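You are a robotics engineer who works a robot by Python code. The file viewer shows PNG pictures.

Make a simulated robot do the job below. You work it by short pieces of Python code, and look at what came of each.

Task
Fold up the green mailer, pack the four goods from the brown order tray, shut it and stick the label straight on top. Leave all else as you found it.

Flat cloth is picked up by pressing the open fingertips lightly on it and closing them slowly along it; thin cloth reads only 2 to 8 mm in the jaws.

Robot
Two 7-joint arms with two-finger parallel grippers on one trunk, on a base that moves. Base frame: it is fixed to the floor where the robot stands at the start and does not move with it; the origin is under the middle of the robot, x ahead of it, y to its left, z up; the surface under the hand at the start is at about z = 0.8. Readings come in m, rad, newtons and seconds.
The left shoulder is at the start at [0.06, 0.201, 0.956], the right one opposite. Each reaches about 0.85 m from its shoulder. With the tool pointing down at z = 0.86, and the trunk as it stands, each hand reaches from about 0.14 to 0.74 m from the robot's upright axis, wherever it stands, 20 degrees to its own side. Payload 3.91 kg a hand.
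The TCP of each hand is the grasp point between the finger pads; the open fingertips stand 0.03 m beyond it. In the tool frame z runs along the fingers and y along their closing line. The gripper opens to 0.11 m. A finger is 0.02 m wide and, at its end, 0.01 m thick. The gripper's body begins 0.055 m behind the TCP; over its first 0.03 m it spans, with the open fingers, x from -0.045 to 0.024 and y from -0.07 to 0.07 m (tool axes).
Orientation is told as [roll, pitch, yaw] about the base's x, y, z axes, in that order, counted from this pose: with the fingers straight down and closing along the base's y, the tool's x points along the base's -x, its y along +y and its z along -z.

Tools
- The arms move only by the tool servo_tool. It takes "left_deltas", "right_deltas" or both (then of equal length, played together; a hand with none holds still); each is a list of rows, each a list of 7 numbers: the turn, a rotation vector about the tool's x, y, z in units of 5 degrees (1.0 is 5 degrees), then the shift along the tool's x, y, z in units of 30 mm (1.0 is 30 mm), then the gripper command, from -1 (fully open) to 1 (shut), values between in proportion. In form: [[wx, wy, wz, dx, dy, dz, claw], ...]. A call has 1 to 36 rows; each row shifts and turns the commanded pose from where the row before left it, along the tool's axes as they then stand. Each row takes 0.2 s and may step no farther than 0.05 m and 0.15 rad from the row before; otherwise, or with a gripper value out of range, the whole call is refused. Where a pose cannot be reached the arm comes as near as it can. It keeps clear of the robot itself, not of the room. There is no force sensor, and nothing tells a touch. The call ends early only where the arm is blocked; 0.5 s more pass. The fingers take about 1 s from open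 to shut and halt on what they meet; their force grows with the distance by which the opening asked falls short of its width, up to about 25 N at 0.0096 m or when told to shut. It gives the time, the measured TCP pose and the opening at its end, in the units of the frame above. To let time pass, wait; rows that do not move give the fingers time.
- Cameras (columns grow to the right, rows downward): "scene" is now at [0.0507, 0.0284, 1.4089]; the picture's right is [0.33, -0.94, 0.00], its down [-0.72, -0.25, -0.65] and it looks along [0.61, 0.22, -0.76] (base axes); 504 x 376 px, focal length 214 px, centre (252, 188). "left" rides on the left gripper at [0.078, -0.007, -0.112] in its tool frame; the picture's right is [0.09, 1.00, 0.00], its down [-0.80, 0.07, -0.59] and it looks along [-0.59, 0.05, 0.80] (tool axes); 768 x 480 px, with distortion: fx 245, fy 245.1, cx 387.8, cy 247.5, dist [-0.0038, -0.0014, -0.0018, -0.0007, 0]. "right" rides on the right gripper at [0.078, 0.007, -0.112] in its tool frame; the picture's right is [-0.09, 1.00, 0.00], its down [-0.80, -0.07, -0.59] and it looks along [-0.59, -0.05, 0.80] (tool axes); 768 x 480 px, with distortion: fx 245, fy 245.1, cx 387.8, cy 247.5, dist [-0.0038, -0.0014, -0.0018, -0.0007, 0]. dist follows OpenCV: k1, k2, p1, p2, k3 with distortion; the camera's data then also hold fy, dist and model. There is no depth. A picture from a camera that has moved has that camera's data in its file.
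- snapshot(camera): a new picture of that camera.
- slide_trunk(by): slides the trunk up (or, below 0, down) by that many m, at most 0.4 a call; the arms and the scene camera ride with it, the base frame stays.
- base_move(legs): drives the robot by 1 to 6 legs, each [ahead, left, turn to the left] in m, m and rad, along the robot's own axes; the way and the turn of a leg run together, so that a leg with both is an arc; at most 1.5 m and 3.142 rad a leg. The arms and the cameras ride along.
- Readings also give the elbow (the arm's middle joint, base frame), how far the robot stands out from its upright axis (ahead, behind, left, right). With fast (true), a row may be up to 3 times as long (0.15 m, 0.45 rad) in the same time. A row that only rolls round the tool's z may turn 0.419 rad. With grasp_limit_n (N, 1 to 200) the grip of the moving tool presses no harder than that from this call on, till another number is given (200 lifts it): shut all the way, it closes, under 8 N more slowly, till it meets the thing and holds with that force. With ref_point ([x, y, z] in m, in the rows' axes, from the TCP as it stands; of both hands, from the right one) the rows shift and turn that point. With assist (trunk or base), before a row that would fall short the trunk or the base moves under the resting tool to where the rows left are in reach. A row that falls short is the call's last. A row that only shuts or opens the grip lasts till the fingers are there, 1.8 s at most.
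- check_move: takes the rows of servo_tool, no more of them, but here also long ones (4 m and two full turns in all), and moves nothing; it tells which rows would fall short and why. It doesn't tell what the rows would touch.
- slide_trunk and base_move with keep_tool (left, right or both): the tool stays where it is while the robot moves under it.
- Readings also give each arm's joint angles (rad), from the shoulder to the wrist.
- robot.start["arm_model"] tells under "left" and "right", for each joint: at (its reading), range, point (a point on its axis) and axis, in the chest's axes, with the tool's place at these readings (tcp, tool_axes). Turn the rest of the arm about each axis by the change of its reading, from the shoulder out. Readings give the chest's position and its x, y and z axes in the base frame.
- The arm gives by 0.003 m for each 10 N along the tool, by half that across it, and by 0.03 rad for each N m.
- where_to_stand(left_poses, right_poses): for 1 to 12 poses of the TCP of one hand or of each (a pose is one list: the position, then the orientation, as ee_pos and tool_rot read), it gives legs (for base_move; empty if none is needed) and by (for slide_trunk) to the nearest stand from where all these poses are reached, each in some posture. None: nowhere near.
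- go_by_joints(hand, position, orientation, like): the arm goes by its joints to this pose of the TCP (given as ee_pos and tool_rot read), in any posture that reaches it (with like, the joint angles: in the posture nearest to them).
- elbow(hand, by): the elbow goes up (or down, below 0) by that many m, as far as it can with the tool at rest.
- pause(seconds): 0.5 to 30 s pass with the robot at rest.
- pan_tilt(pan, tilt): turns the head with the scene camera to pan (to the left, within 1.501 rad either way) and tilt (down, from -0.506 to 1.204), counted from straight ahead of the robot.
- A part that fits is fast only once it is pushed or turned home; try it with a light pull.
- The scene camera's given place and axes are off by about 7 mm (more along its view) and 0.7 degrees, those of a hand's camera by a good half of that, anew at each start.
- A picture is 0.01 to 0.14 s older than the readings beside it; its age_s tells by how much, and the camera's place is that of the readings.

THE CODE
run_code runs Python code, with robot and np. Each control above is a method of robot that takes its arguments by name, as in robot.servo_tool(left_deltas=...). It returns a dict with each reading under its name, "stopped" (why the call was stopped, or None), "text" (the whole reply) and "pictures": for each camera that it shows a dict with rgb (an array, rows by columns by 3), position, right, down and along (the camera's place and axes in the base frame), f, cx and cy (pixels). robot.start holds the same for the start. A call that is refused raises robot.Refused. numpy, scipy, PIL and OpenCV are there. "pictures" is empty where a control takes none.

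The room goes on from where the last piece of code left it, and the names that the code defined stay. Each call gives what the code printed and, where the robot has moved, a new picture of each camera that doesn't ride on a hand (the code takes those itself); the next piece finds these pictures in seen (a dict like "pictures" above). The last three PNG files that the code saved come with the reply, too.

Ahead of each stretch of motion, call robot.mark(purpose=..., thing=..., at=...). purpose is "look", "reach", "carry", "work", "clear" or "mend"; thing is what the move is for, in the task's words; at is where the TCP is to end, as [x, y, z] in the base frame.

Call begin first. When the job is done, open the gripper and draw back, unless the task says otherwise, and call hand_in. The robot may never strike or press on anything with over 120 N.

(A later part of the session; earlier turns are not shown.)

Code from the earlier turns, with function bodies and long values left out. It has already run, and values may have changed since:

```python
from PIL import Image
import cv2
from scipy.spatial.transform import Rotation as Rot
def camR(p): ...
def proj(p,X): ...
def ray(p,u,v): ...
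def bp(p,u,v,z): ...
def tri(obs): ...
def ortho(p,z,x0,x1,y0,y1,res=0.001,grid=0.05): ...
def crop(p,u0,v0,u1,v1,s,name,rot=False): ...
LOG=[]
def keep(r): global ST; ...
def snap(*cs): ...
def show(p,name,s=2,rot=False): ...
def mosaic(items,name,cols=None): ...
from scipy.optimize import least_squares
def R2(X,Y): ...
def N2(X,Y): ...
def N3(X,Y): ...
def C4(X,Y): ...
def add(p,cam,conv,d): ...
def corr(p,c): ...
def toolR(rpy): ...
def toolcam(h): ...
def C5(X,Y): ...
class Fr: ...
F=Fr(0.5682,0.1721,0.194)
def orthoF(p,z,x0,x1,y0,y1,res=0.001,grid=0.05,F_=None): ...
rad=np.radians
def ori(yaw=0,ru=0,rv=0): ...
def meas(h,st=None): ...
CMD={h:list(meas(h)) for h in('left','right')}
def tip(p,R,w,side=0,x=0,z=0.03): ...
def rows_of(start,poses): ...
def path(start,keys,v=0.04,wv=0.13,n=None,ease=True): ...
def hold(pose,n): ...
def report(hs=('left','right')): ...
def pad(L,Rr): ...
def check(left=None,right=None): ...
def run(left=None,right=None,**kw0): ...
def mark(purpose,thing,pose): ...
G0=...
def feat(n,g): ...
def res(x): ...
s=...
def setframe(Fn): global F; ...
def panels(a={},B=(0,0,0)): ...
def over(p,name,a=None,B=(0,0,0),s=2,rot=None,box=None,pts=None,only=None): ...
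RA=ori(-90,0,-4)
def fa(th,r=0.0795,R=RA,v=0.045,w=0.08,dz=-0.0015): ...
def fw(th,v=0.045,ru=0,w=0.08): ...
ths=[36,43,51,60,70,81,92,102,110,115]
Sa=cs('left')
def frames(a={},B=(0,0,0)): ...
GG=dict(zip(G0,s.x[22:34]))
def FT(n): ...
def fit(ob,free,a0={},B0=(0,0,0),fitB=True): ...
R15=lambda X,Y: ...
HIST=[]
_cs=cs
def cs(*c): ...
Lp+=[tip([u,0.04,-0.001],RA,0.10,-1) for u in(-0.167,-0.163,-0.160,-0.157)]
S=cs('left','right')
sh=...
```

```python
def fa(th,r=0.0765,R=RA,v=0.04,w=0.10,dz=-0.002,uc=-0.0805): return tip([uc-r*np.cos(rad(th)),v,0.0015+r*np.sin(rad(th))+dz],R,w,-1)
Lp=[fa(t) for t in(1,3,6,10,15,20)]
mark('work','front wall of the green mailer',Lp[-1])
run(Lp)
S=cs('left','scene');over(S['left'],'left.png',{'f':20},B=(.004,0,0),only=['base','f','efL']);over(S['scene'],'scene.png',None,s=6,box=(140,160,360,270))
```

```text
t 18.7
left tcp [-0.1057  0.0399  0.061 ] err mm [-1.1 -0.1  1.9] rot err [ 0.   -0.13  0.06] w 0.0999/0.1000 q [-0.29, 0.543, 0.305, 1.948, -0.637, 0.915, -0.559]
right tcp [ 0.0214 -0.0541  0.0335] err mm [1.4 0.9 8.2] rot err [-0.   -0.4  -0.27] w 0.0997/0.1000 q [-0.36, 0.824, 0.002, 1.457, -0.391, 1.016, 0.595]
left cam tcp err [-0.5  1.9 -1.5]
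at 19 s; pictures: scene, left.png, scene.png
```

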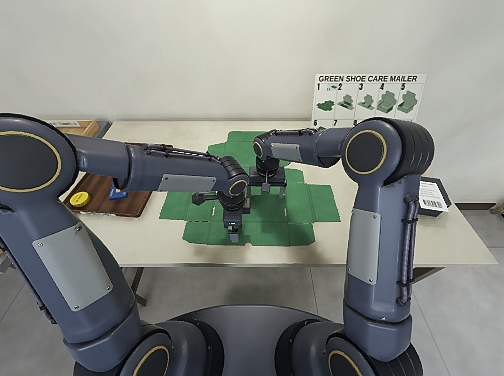

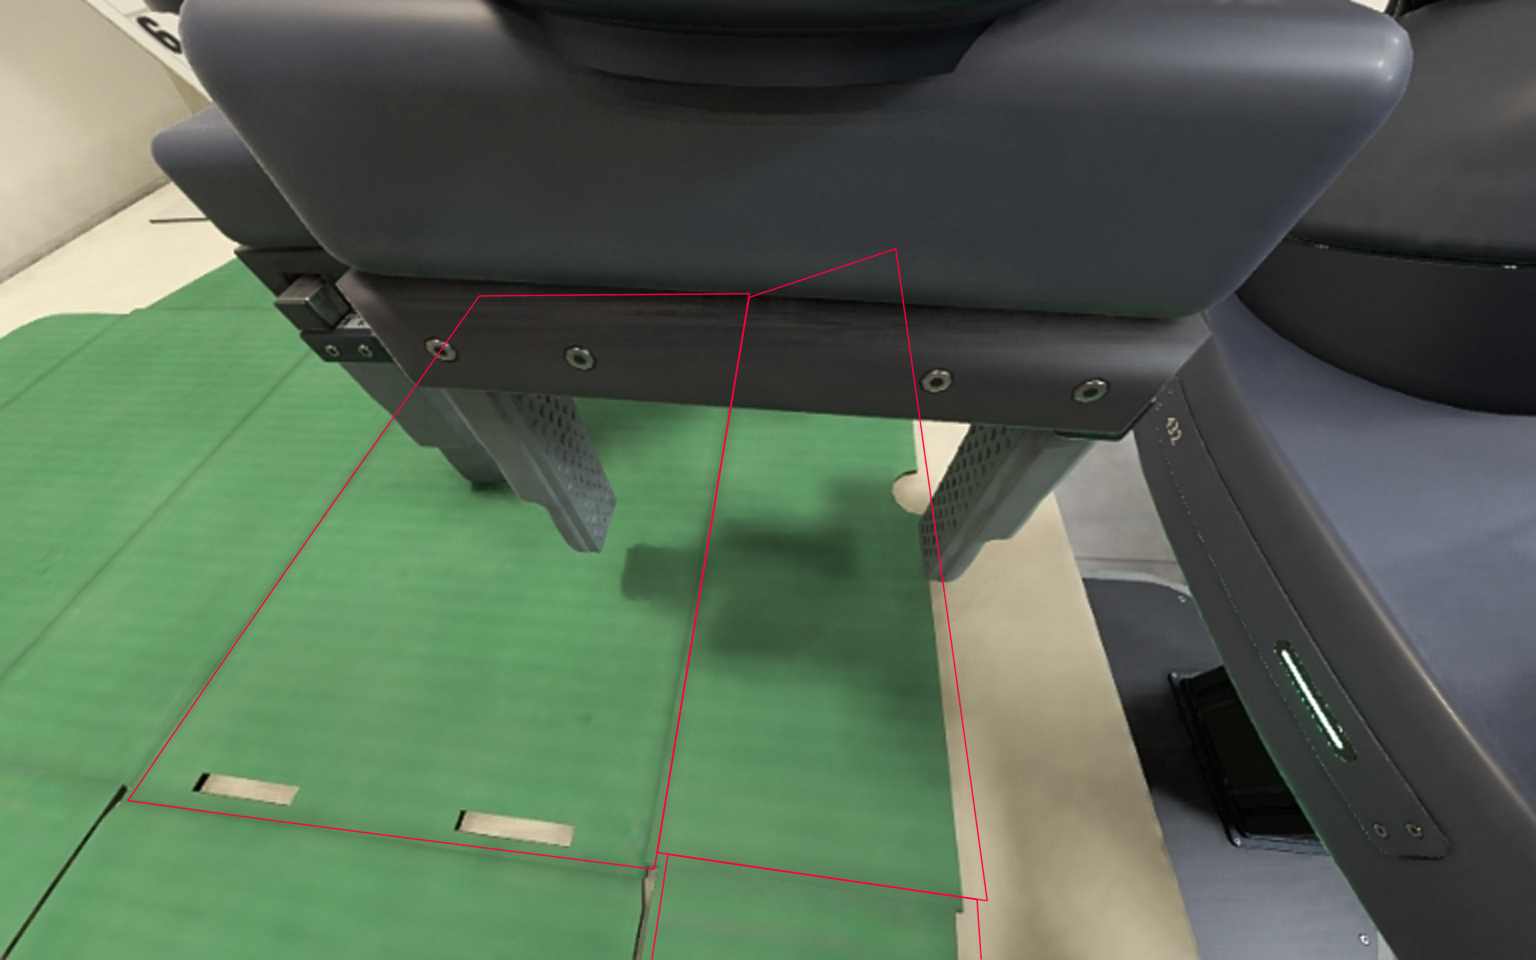

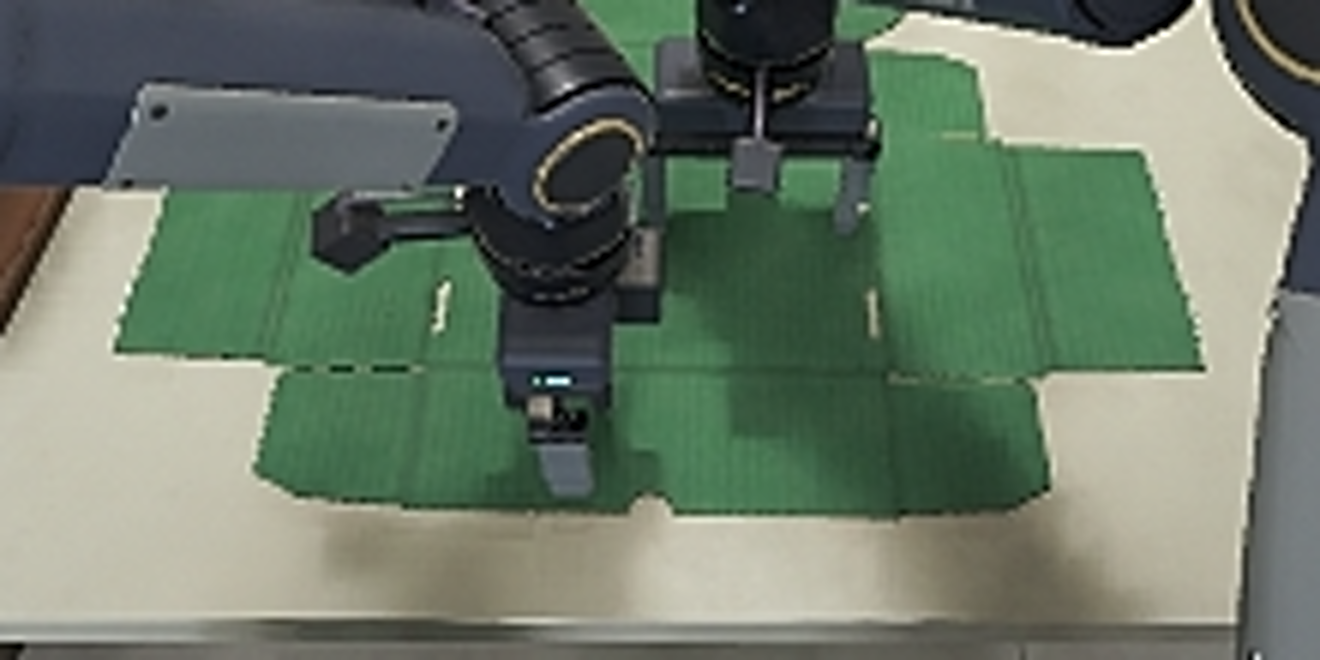

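```python
S.update(cs('right'))
A_=HIST[0][1]['right']['rgb'];B_=HIST[1][1]['right']['rgb'];C_=S['right']['rgb']
def shift(a,b,c,r=22):
    u,v=[int(k) for k in c];g=lambda x:cv2.cvtColor(x,cv2.COLOR_RGB2GRAY).astype(np.float32)
    T=g(a)[max(v-r,0):v+r,max(u-r,0):u+r];o=(max(v-r,0),max(u-r,0));m=cv2.matchTemplate(g(b),T,cv2.TM_CCOEFF_NORMED)
    sub=m[max(o[0]-12,0):o[0]+13,max(o[1]-12,0):o[1]+13];j,i=np.unravel_index(sub.argmax(),sub.shape)
    d=np.array([i+max(o[1]-12,0)-o[1],j+max(o[0]-12,0)-o[0]],float)
    try:
        d[0]+=0.5*(sub[j,i-1]-sub[j,i+1])/(sub[j,i-1]-2*sub[j,i]+sub[j,i+1]);d[1]+=0.5*(sub[j-1,i]-sub[j+1,i])/(sub[j-1,i]-2*sub[j,i]+sub[j+1,i])
    except: pass
    return d
p=S['right']
for c in [R2(1040,712),R2(250,495),R2(110,730),R2(1315,360),R2(110,412),R2(1490,865),R2(80,190),R2(1380,60)]:
    X0=F.l(bp(p,*c,0.803))
    print(X0[:2].round(3),[((F.l(bp(p,*(c+shift(A_,b,c)),0.803))-X0)[:2]*1000).round(1) for b in(B_,C_)])
crop(S['left'],250,10,400,280,5,'a.png',True)
```

```text
right cam tcp err [0.4 0.7 5.9]
[-0.043 -0.121] [array([-0.8,  0.3]), array([-0.4,  0.7])]
[0.045 0.119] [array([ 1.6, -0.5]), array([ 4. , -0.7])]
[-0.027  0.117] [array([1.8, 0.1]), array([ 5.6, -1. ])]
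[ 0.076 -0.294] [array([-0.9, -0.6]), array([-1.4, -1. ])]
[0.091 0.196] [array([ 2. , -1.3]), array([ 5.2, -1.6])]
[-0.082 -0.208] [array([-0.3,  0.6]), array([-0.8,  1.1])]
[0.3   0.357] [array([-1.7, -1.9]), array([-2.1, -1.4])]
[ 0.468 -0.686] [array([-3.6,  2.9]), array([-4.9,  4. ])]
at 19 s; pictures: a.png
```

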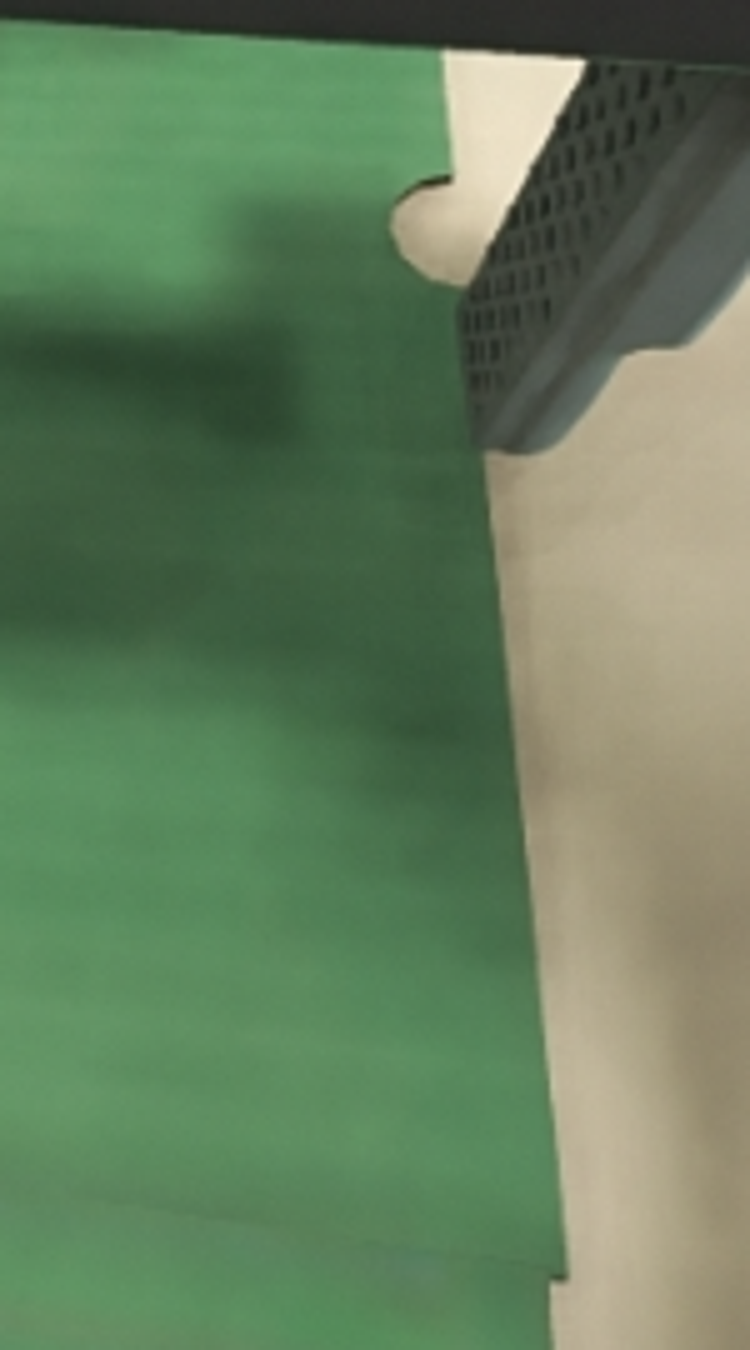

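```python
a,B=fit([(S['left'],k,R2(*v)) for k,v in dict(fL=(962,912),sLF0=(573,836),sLF1=(457,821),sLB0=(295,796),sLB1=(197,782),nR=(916,471)).items()],[])
v0=0.035
Lp=path(CMD['left'],[tip([-0.166,v0,0.012],RA,0.10,-1),tip([-0.166,v0,-0.001],RA,0.10,-1)],v=0.015)
Lp+=[tip([u,v0,-0.001],RA,0.10,-1) for u in(-0.161,-0.157,-0.155)]
for b,u in zip((11,19,27,35,42),(-0.1545,-0.154,-0.153,-0.152,-0.151)):
    z=0.007*np.sin(rad(b))+0.0023*np.cos(rad(b))-0.0007
    Lp.append(tip([u,v0,z],ori(-90,0,-b),0.10,-1,z=0.0277))
check(Lp)
mark('mend','front wall of the green mailer',Lp[-1])
run(Lp)
S=cs('left','right','scene');over(S['left'],'left.png',{},B=B,only=['base','f','efL'])
crop(S['left'],250,140,390,280,7,'a.png',True);over(S['scene'],'scene.png',None,s=6,box=(140,160,360,290))
```

```text
{} B [ 4.2000e-03  4.0000e-04 -1.0194e+00] res [-3.  -0.1  1.  -0.1  0.3  0.8  2.4  0.6  1.8  0.9 -2.   2.8]
12 rows every row is in reach
t 21.5
left tcp [-0.1362  0.0358  0.0629] err mm [-3.9  0.8  3.2] rot err [-0.23  1.66 -0.23] w 0.1001/0.1000 q [-0.773, 0.463, 0.035, 2.393, -1.649, 0.719, 0.642]
right tcp [ 0.0213 -0.0542  0.0335] err mm [1.3 0.8 8.2] rot err [ 0.06 -0.57 -0.1 ] w 0.0997/0.1000 q [-0.358, 0.827, 0.0, 1.456, -0.393, 1.012, 0.593]
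left cam tcp err [-1.6  3.   3. ]
right cam tcp err [-1.5  1.   6.8]
at 21 s; pictures: scene, left.png, a.png, scene.png
```

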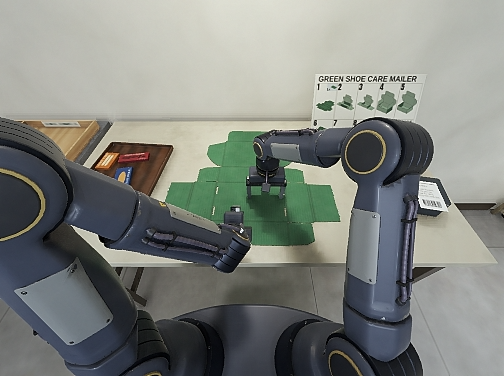

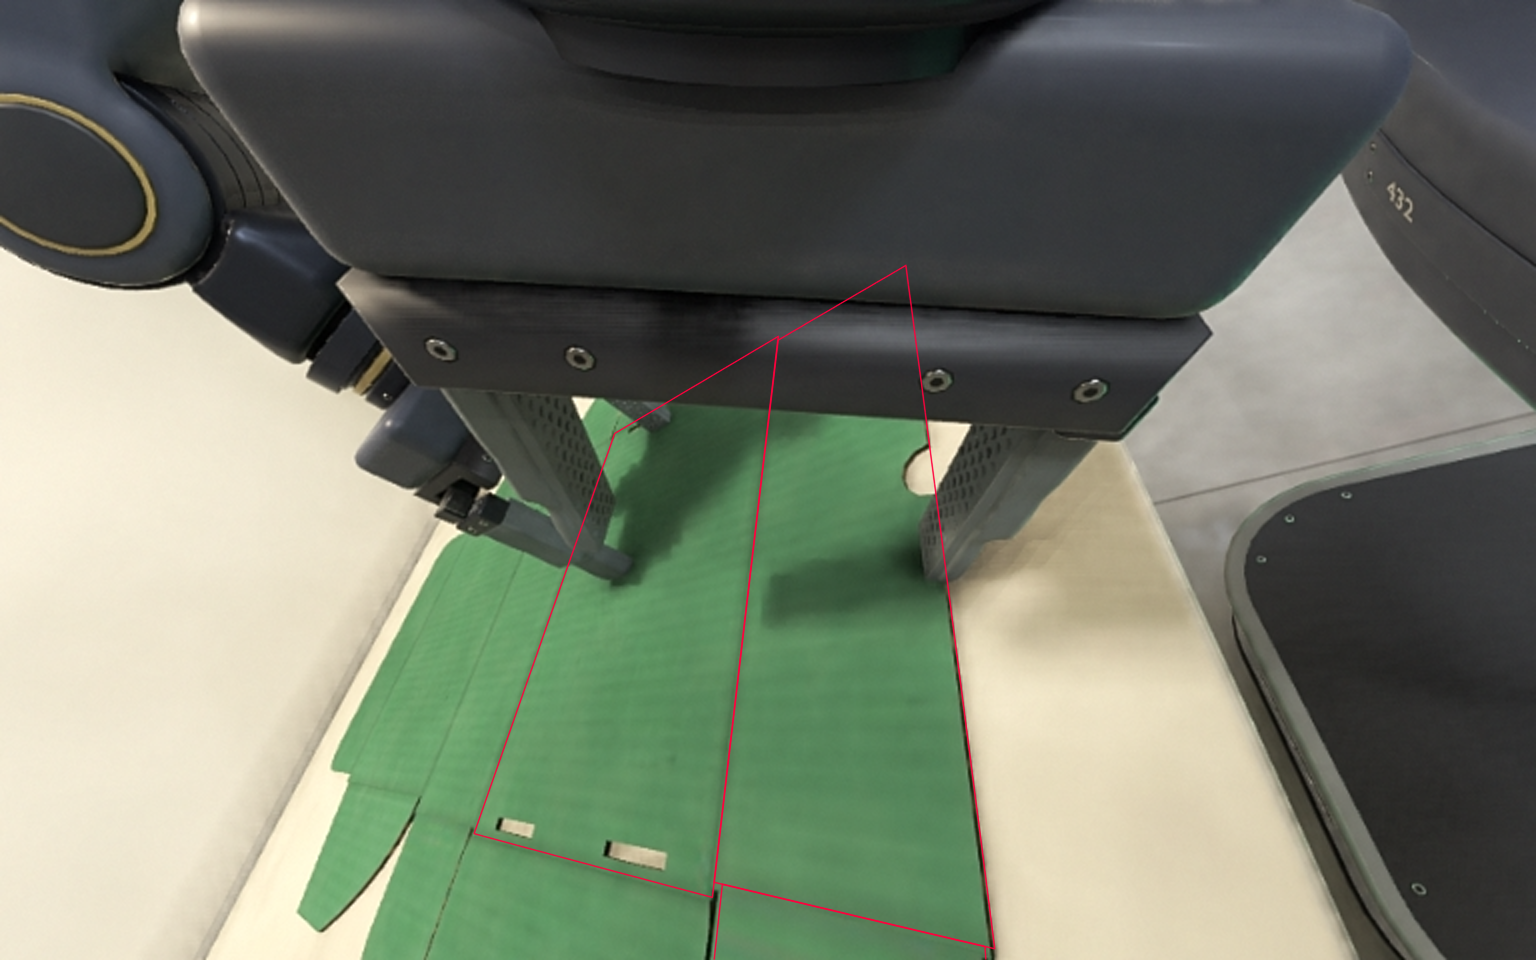

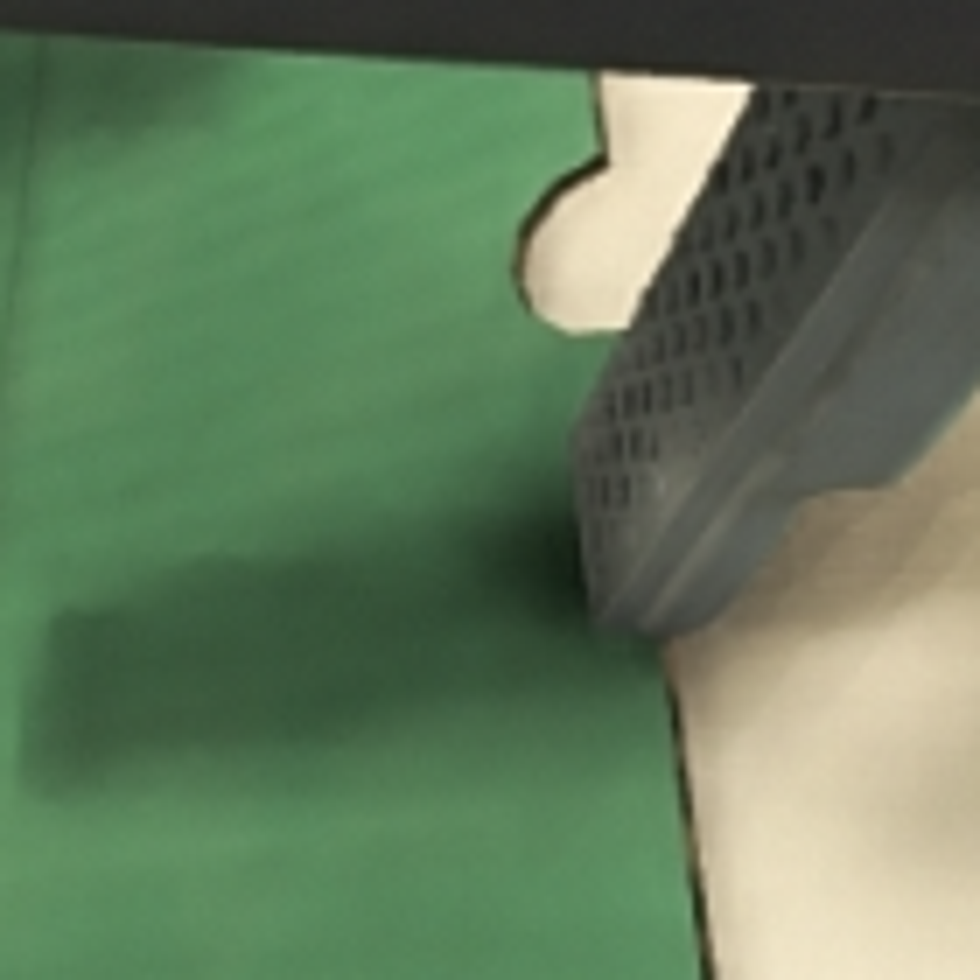

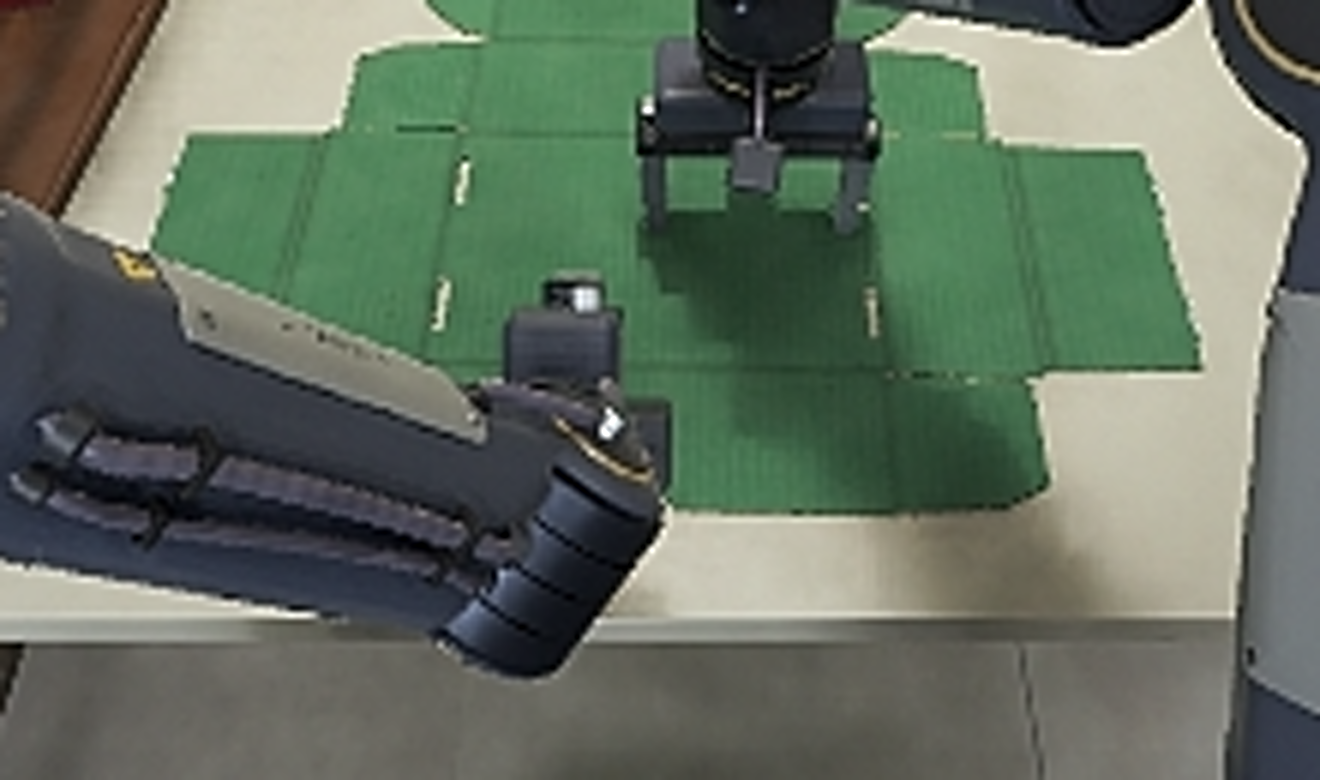

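```python
p=S['left']
for c in [(1150,487),(1200,590),(1340,940),(1160,495),(1352,940)]: print(F.l(bp(p,*R2(*c),0.7997)).round(4))
p=HIST[2][1]['left']
for c in [(1057,503),(1110,690),(1193,950)]: print(F.l(bp(p,*R2(*c),0.7997)).round(4))
a,B=fit([(S['left'],k,R2(*v)) for k,v in dict(sLF0=(666,860),sLF1=(606,849),sLB0=(534,831),sLB1=(498,824),nR=(927,446)).items()],[])
Image.fromarray(orthoF(S['scene'],0.003,-0.3,0.45,-0.4,0.4,0.0007)).save('b.png')
def FK(h,q):
    m=robot.start['arm_model'][h];T=np.eye(4);pts=[]
    for i in range(7):
        pts.append((T@np.r_[m['point'][i],1])[:3])
        R=Rot.from_rotvec(np.array(m['axis'][i])/np.linalg.norm(m['axis'][i])*(q[i]-m['at'][i])).as_matrix();A=np.eye(4);A[:3,:3]=R;A[:3,3]=m['point'][i]-R@m['point'][i];T=T@A
    return (T@np.r_[m['tcp'],1])[:3],T[:3,:3]@np.array(m['tool_axes']).T,np.array(pts)
def FKF(h,st=None):
    st=st or ST;C=np.array(st['chest axes']).T;c=np.array(st['chest position']);p,R,pts=FK(h,st[h+'_joint angles'])
    return F.l(C@p+c),F.R.T@C@R,F.l(pts@C.T+c)
for h in CMD: print(h,((FKF(h)[0]-CMD[h][0])*1000).round(1),FKF(h)[2].round(3))
```

```text
[-0.2167  0.0322  0.    ]
[-0.217   0.0604  0.    ]
[-0.2147  0.1185  0.    ]
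[-0.2179  0.0351  0.    ]
[-0.2161  0.1183  0.    ]
[-0.2126  0.0062  0.    ]
[-0.2108  0.0735  0.    ]
[-0.2117  0.1311  0.    ]
{} B [ 3.7000e-03  9.0000e-04 -1.2408e+00] res [ 0.7 -1.3  0.9  0.3  1.1 -0.1  1.   0.6 -0.8  2.8]
left [-5.   0.1  3.2] [[-0.435  0.142  0.006]
 [-0.435  0.197  0.157]
 [-0.403  0.198  0.253]
 [-0.328  0.201  0.477]
 [-0.309  0.148  0.395]
 [-0.27   0.036  0.219]
 [-0.225  0.036  0.166]]
right [ 0.4 -1.2  9.2] [[-0.436 -0.15   0.006]
 [-0.437 -0.206  0.157]
 [-0.367 -0.205  0.23 ]
 [-0.204 -0.203  0.402]
 [-0.133 -0.156  0.35 ]
 [ 0.018 -0.056  0.24 ]
 [ 0.019 -0.056  0.17 ]]
at 21 s; pictures: b.png
```

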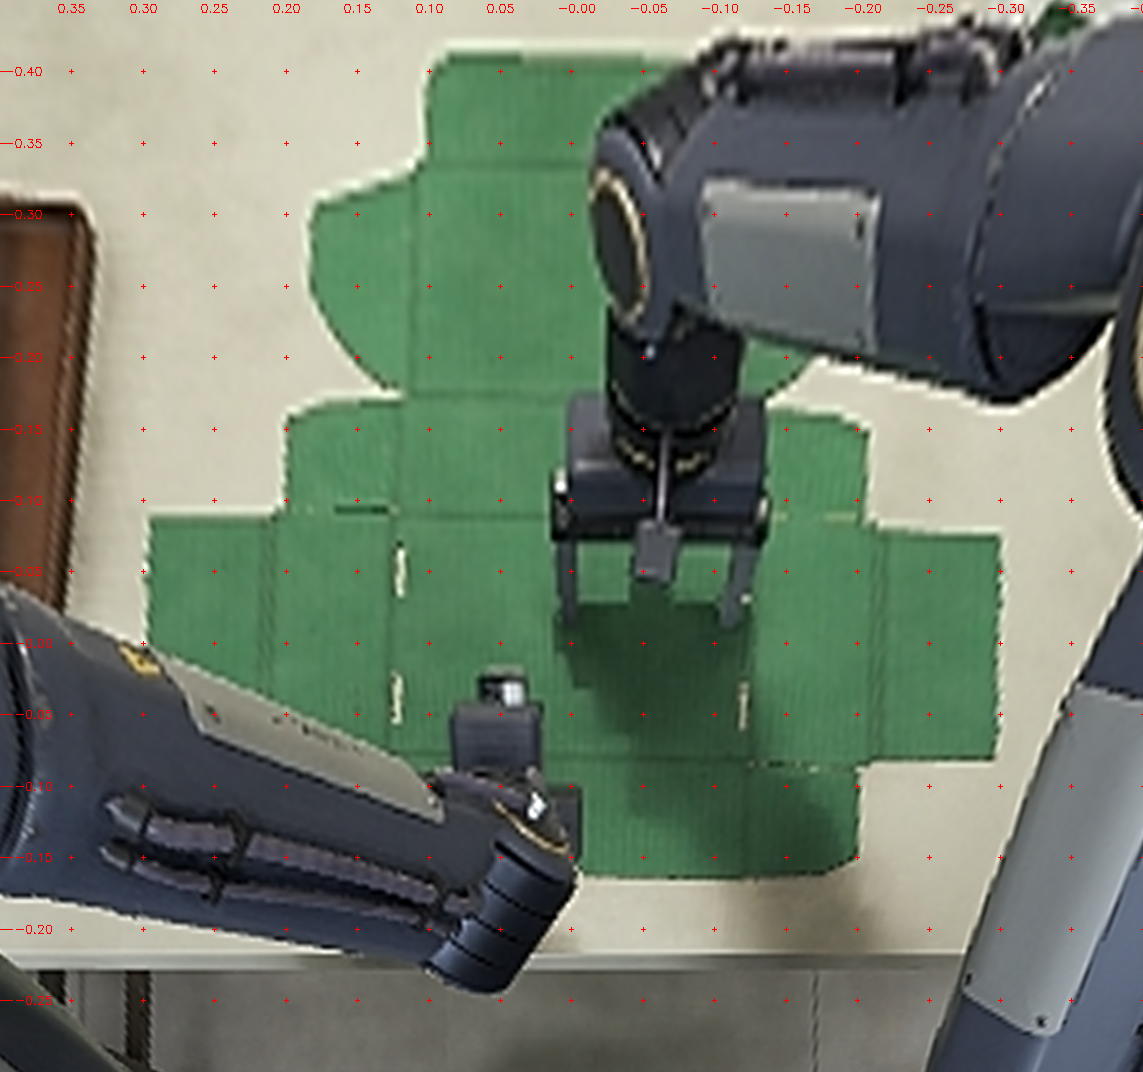

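```python
RB=ori(-90,0,-25)
Lp=path(CMD['left'],[tip([-0.175,0.038,0.016],ori(-90,0,-38),0.10,-1),tip([-0.238,0.048,0.014],ori(-90,0,-28),0.10,-1),tip([-0.245,0.05,-0.014],RB,0.10,-1)],v=0.025)
R0=CMD['right'][0].copy();zc=R0[2]+0.0045
Rp=[(np.r_[R0[:2],zc],CMD['right'][1],0.10)]*2
Rend=(np.r_[R0[0]-0.084+0.0012,R0[1],zc],Rot.from_euler('z',rad(1.2)).as_matrix()@CMD['right'][1],0.10)
Rp+=path(Rp[-1],[Rend],v=0.014)
Rp+=[(Rend[0]-[0,0,0.003],Rend[1],0.10)]
check(Lp,Rp);print(len(Lp),len(Rp))
mark('work','green mailer',Rend)
run(Lp,Rp)
S=cs('left','right','scene');over(S['left'],'left.png',{},B=(-.08,0,0),only=['base','f','efL']);over(S['right'],'right.png',{},B=(-.08,0,0),only=['base','f','efL','sR','iR','sL'])
```

```text
11 rows every row is in reach
6 11
t 23.8
left tcp [-0.2108  0.0508  0.0351] err mm [1.6 0.8 0.8] rot err [-0.06  0.08  0.06] w 0.0996/0.1000 q [-0.766, 0.398, 0.117, 2.489, -1.26, 0.63, 0.41]
right tcp [-0.0616 -0.057   0.033 ] err mm [ 1.2 -2.   6.2] rot err [ 0.06 -0.4  -0.21] w 0.0998/0.1000 q [-0.435, 0.665, -0.01, 1.785, -0.414, 0.878, 0.698]
left cam tcp err [0.7 2.3 0. ]
right cam tcp err [ 0.4 -0.9  5.6]
at 24 s; pictures: scene, left.png, right.png
```

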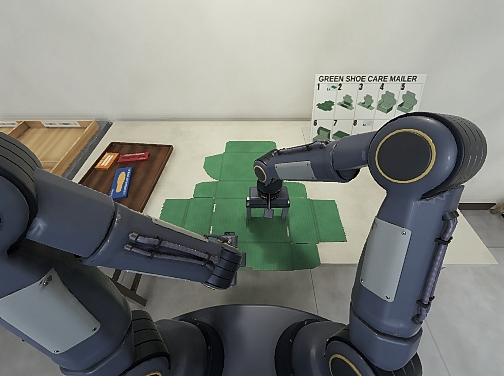

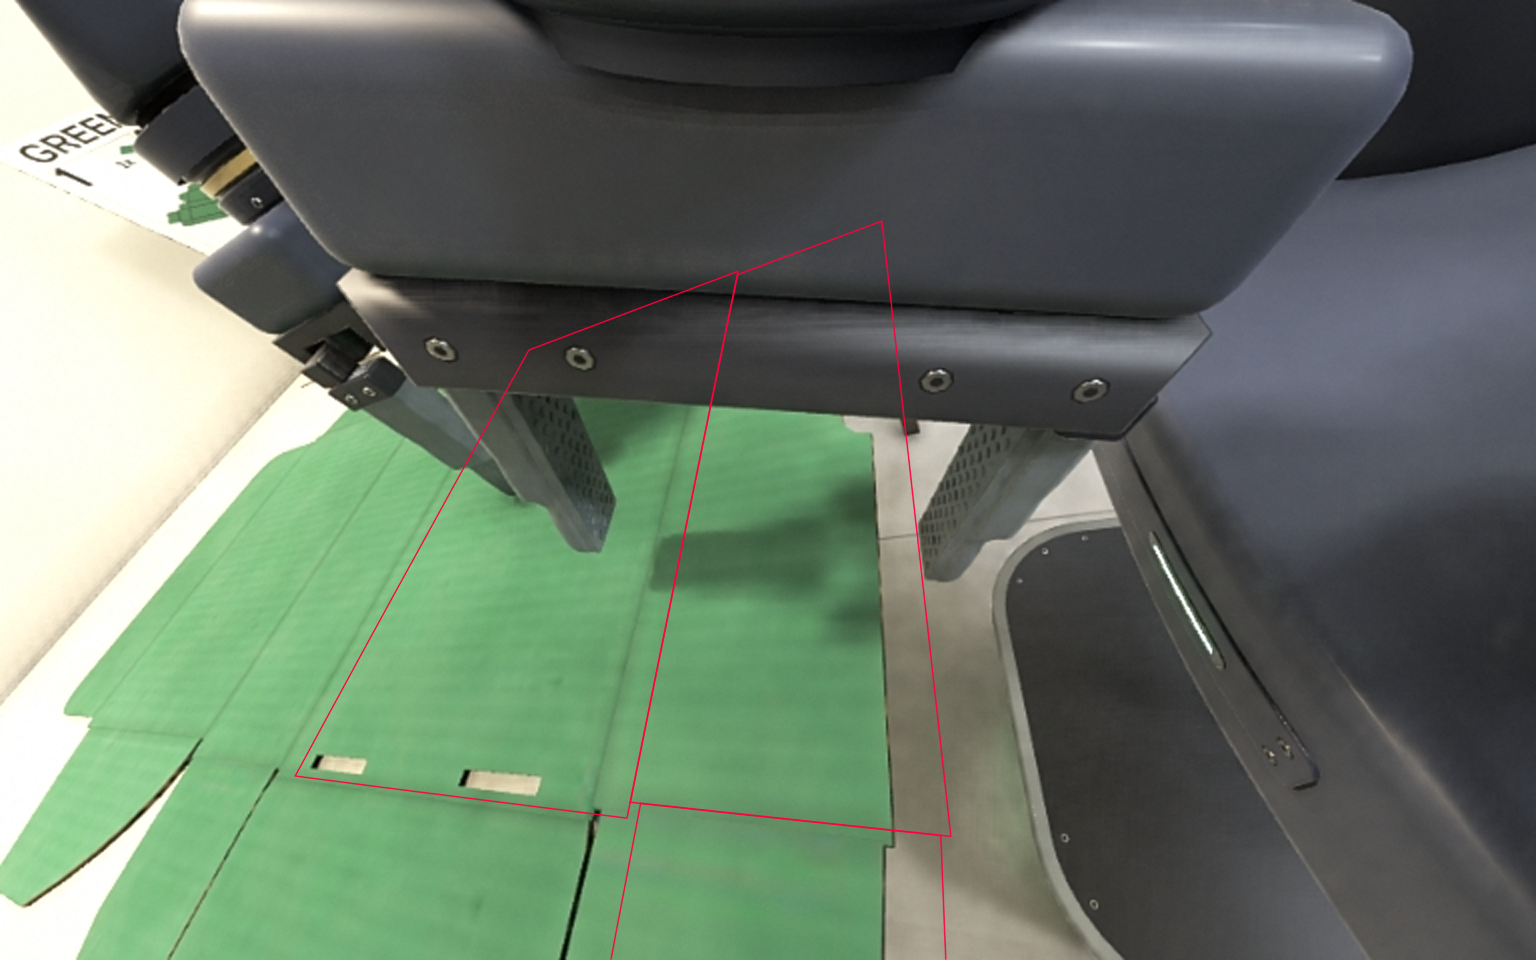

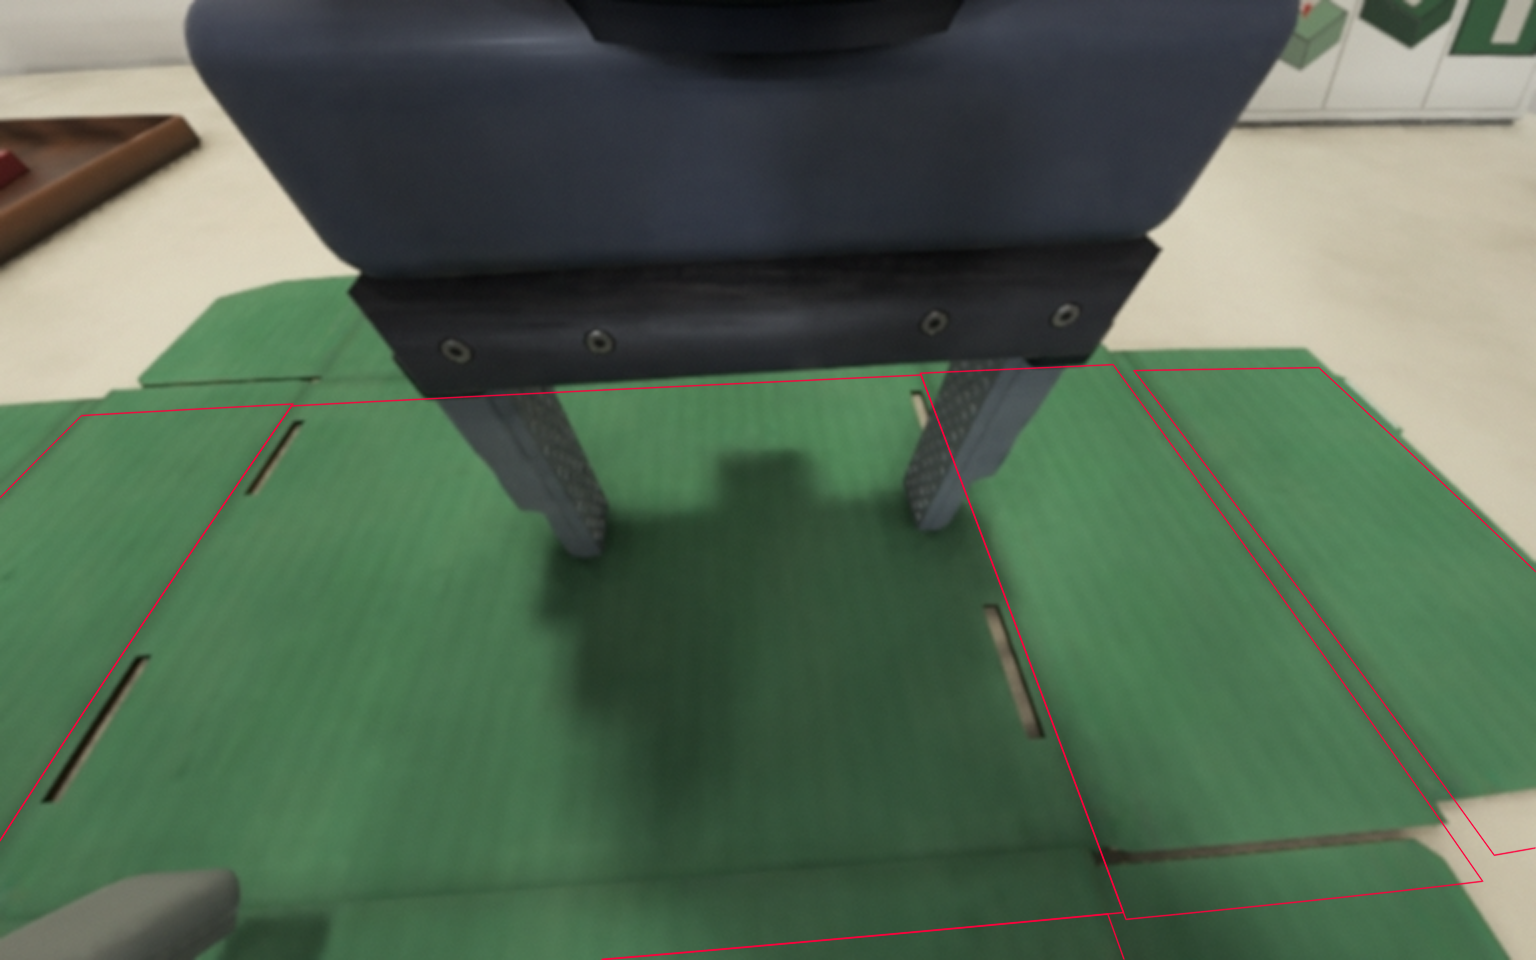

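```python
a,B=fit([(S['left'],k,R2(*v)) for k,v in dict(sLF0=(541,786),sLF1=(461,778),sLB0=(364,767),sLB1=(315,762),fL=(893,847),nL=(871,433)).items()]+
 [(S['right'],k,R2(*v)) for k,v in dict(sLF0=(47,801),sLF1=(143,656),sLB0=(250,494),sLB1=(298,421),sRF0=(1038,738),sRF1=(990,605),iRB=(1307,349),oRF=(1447,822)).items()],[])
F0=Fr(0.5673,0.172,0.1957,0.7997)
def reframe(B):
    o=F.w([B[0],B[1],0]);setframe(Fr(o[0],o[1],F.yaw+rad(B[2]),F.o[2]));print('frame',F.o.round(4),round(F.yaw,4),'in F0',F0.l(F.o).round(4))
reframe(B)
def fw(th,be,v=0.05,ru=0,w=0.10,c=0.015,dl=0.0):
    R=ori(-90,ru,-be);t=rad(th);e=np.array([-np.cos(t),0,np.sin(t)]);n=np.array([-np.sin(t),0,-np.cos(t)]);c0=np.array([-0.0835,v,0.0015])
    if th<90-be: p=c0+(0.0825-dl)*e+0.0015*n+c*np.array([np.sin(rad(be)),0,-np.cos(rad(be))])
    else: p=c0+(0.0825-c)*e+0.0015*n
    return tip(p,R,w,-1)
Lp=[fw(0,25,dl=-0.008),fw(0,25,dl=0),fw(4,25,dl=.001),fw(11,25,dl=.001),fw(20,25,dl=.001),fw(30,23,dl=.001),fw(40,20,c=.017,v=.052),fw(48,17,c=.018,v=.054,ru=-2)]
mark('work','front wall of the green mailer',Lp[-1])
run(Lp)
S=cs('left','right','scene');over(S['left'],'left.png',{'f':48},only=['base','f','efL']);over(S['right'],'right.png',{'f':48},only=['base','f','efL','efR','sR','iR','sL'],s=1.5)
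```

```text
{} B [-0.0678 -0.     -0.4232] res [ 2.8  2.1  0.8  2.3  0.4  2.2  0.9  2.5  3.5  2.5  1.5  2.2  3.6 -0.5
  3.6  0.6  2.9  0.5  1.7  1.2  1.2 -0.7  0.3 -0.6  0.3  0.  -0.7 -0.9]
frame [0.5008 0.1588 0.7997] 0.1883 in F0 [-0.0678 -0.      0.    ]
t 25.8
left tcp [-0.0977  0.057   0.0883] err mm [-2.2  1.5  0.4] rot err [-0.01  0.38 -0.1 ] w 0.1006/0.1000 q [-0.508, 0.26, 0.185, 2.253, -0.733, 0.74, -0.358]
right tcp [ 0.0069 -0.0558  0.0329] err mm [ 1.5 -0.9  6.1] rot err [ 0.01 -0.46 -0.38] w 0.0998/0.1000 q [-0.436, 0.667, -0.01, 1.784, -0.412, 0.878, 0.703]
left cam tcp err [-1.1  1.7  0.2]
right cam tcp err [-0.2  0.   4.3]
at 26 s; pictures: scene, left.png, right.png
```

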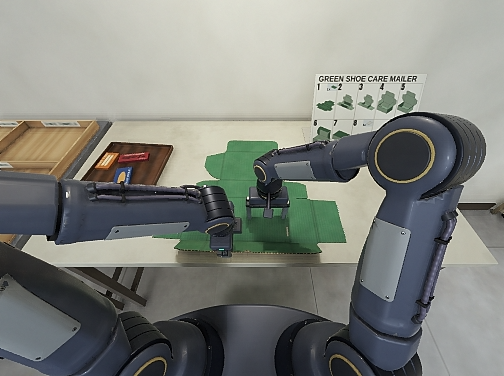

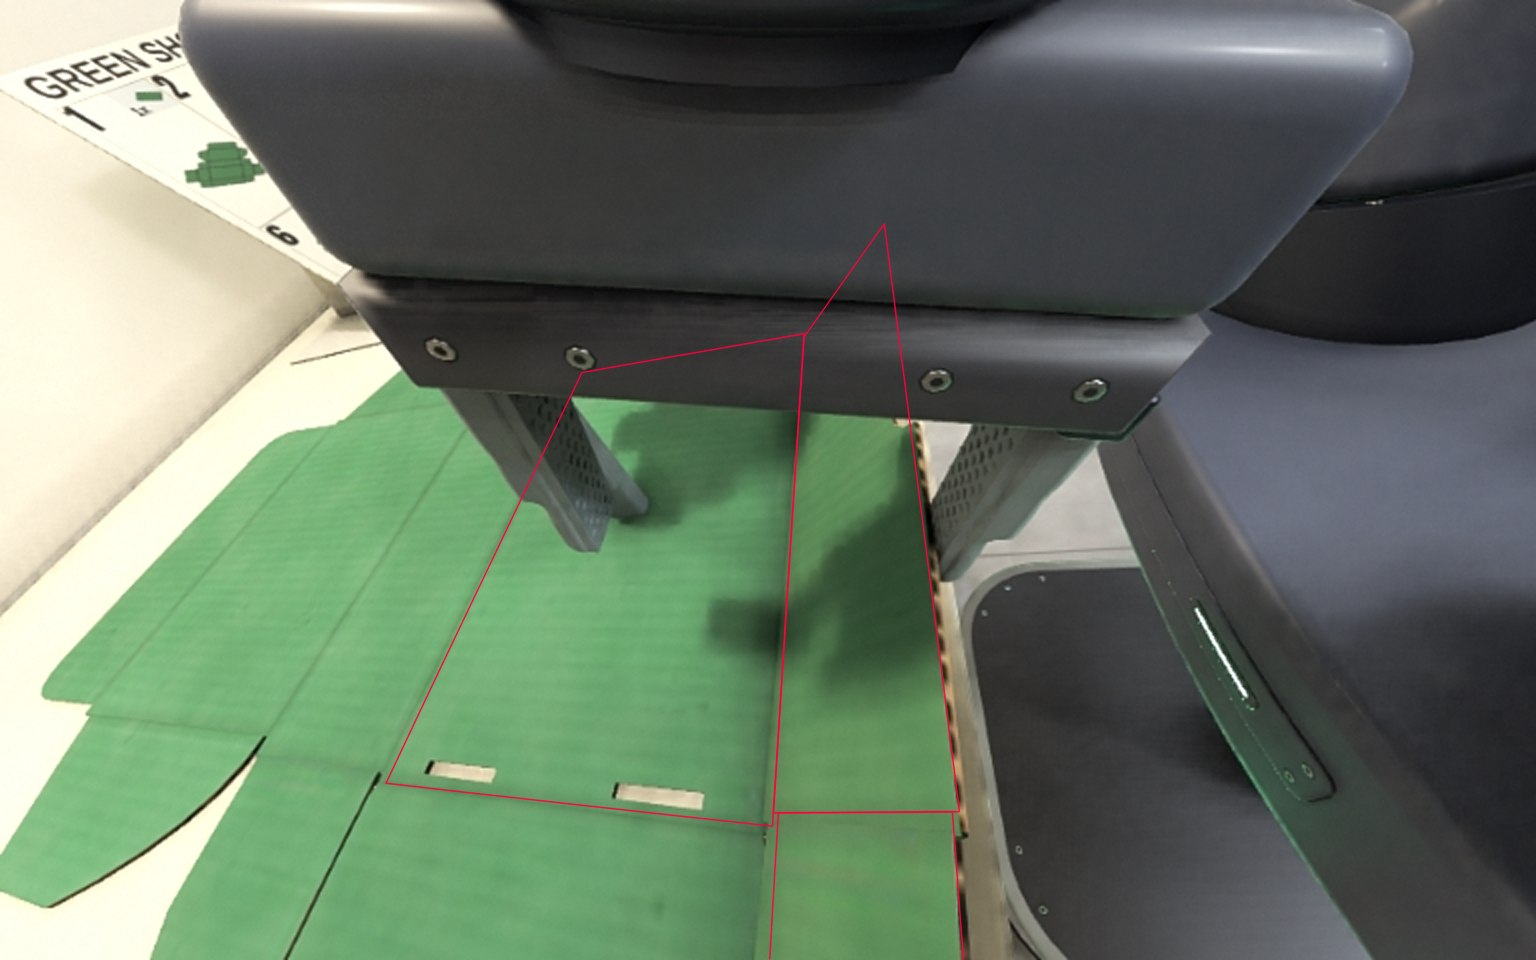

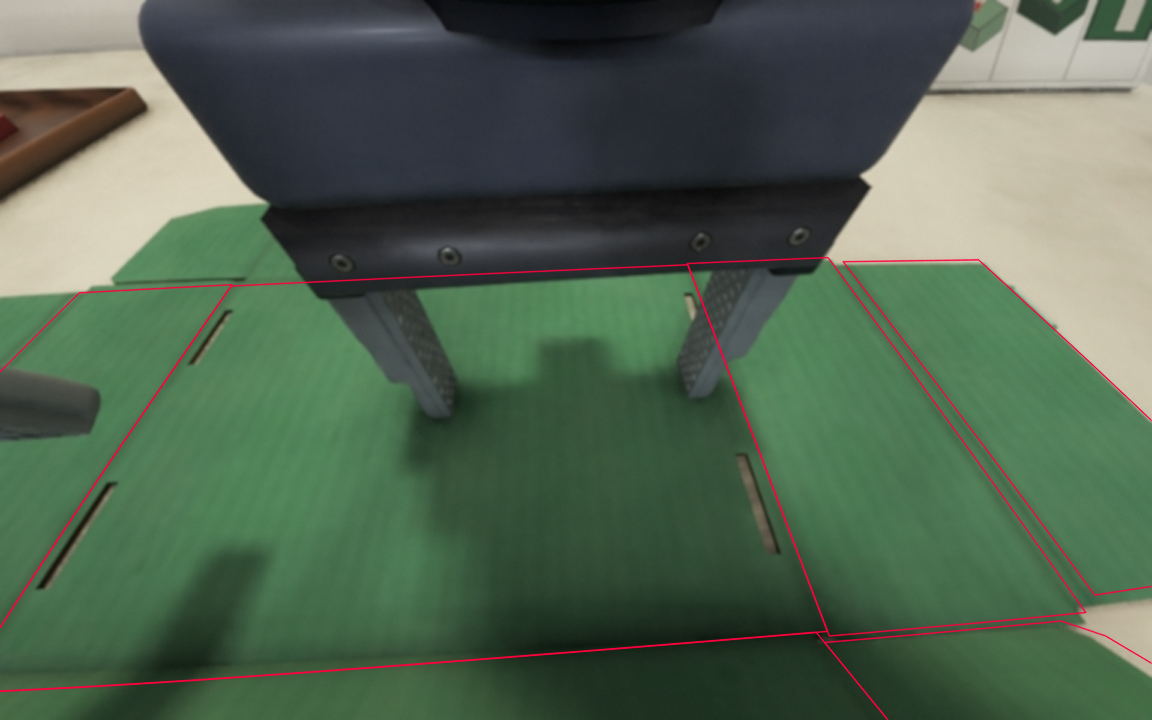

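```python
ths=[56,65,75,86,97,107,115,120]
Lp=[fw(t,np.interp(t,[48,86],[17,4]),v=0.054,ru=np.interp(t,[48,105],[-2,-15]),c=0.02) for t in ths]
Lp=[(p+[0.003,0,0],R,w) for p,R,w in Lp]
Rp=[(CMD['right'][0]-[0,0,0.0025],CMD['right'][1],0.10)]
mark('work','front wall of the green mailer',Lp[-1])
run(Lp,Rp)
Sa=cs('left','right');over(Sa['left'],'a.png',{'f':120},only=['base','f','efL'],s=2)
Lp=[fw(t,4,v=v,ru=-15,c=0.02) for t,v in((112,.055),(100,.058),(88,.064),(78,.072))]
mark('clear','front wall of the green mailer',Lp[-1])
run(Lp)
S=cs('left','right','scene');over(S['left'],'left.png',{'f':85},only=['base','f','efL']);over(S['right'],'right.png',{'f':85},only=['base','f','efL','efR','sR','iR','sL'],s=2)
```

```text
t 27.9
left tcp [-0.0044  0.0637  0.0909] err mm [-1.7  1.   2.2] rot err [0.05 0.43 0.03] w 0.1004/0.1000 q [-0.136, 0.436, 0.25, 1.888, -0.288, 0.82, -1.019]
right tcp [ 0.0069 -0.0558  0.0328] err mm [ 1.5 -0.9  8.5] rot err [ 0.01 -0.46 -0.38] w 0.0998/0.1000 q [-0.436, 0.667, -0.01, 1.782, -0.412, 0.878, 0.703]
left cam tcp err [ 0.3  1.1 -0.6]
right cam tcp err [-0.2  0.   6.7]
t 29.2
left tcp [-0.0537  0.0809  0.0944] err mm [-0.7  0.3  0.2] rot err [ 0.1  -0.01 -0.03] w 0.1001/0.1000 q [-0.113, 0.291, 0.264, 2.063, -0.262, 0.78, -1.026]
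right tcp [ 0.0069 -0.0558  0.0328] err mm [ 1.5 -0.9  8.5] rot err [ 0.01 -0.29 -0.5 ] w 0.0998/0.1000 q [-0.436, 0.667, -0.01, 1.784, -0.412, 0.88, 0.703]
left cam tcp err [ 0.6  1.  -0.3]
right cam tcp err [-0.1  0.   6.8]
at 29 s; pictures: scene, a.png, left.png, right.png
```

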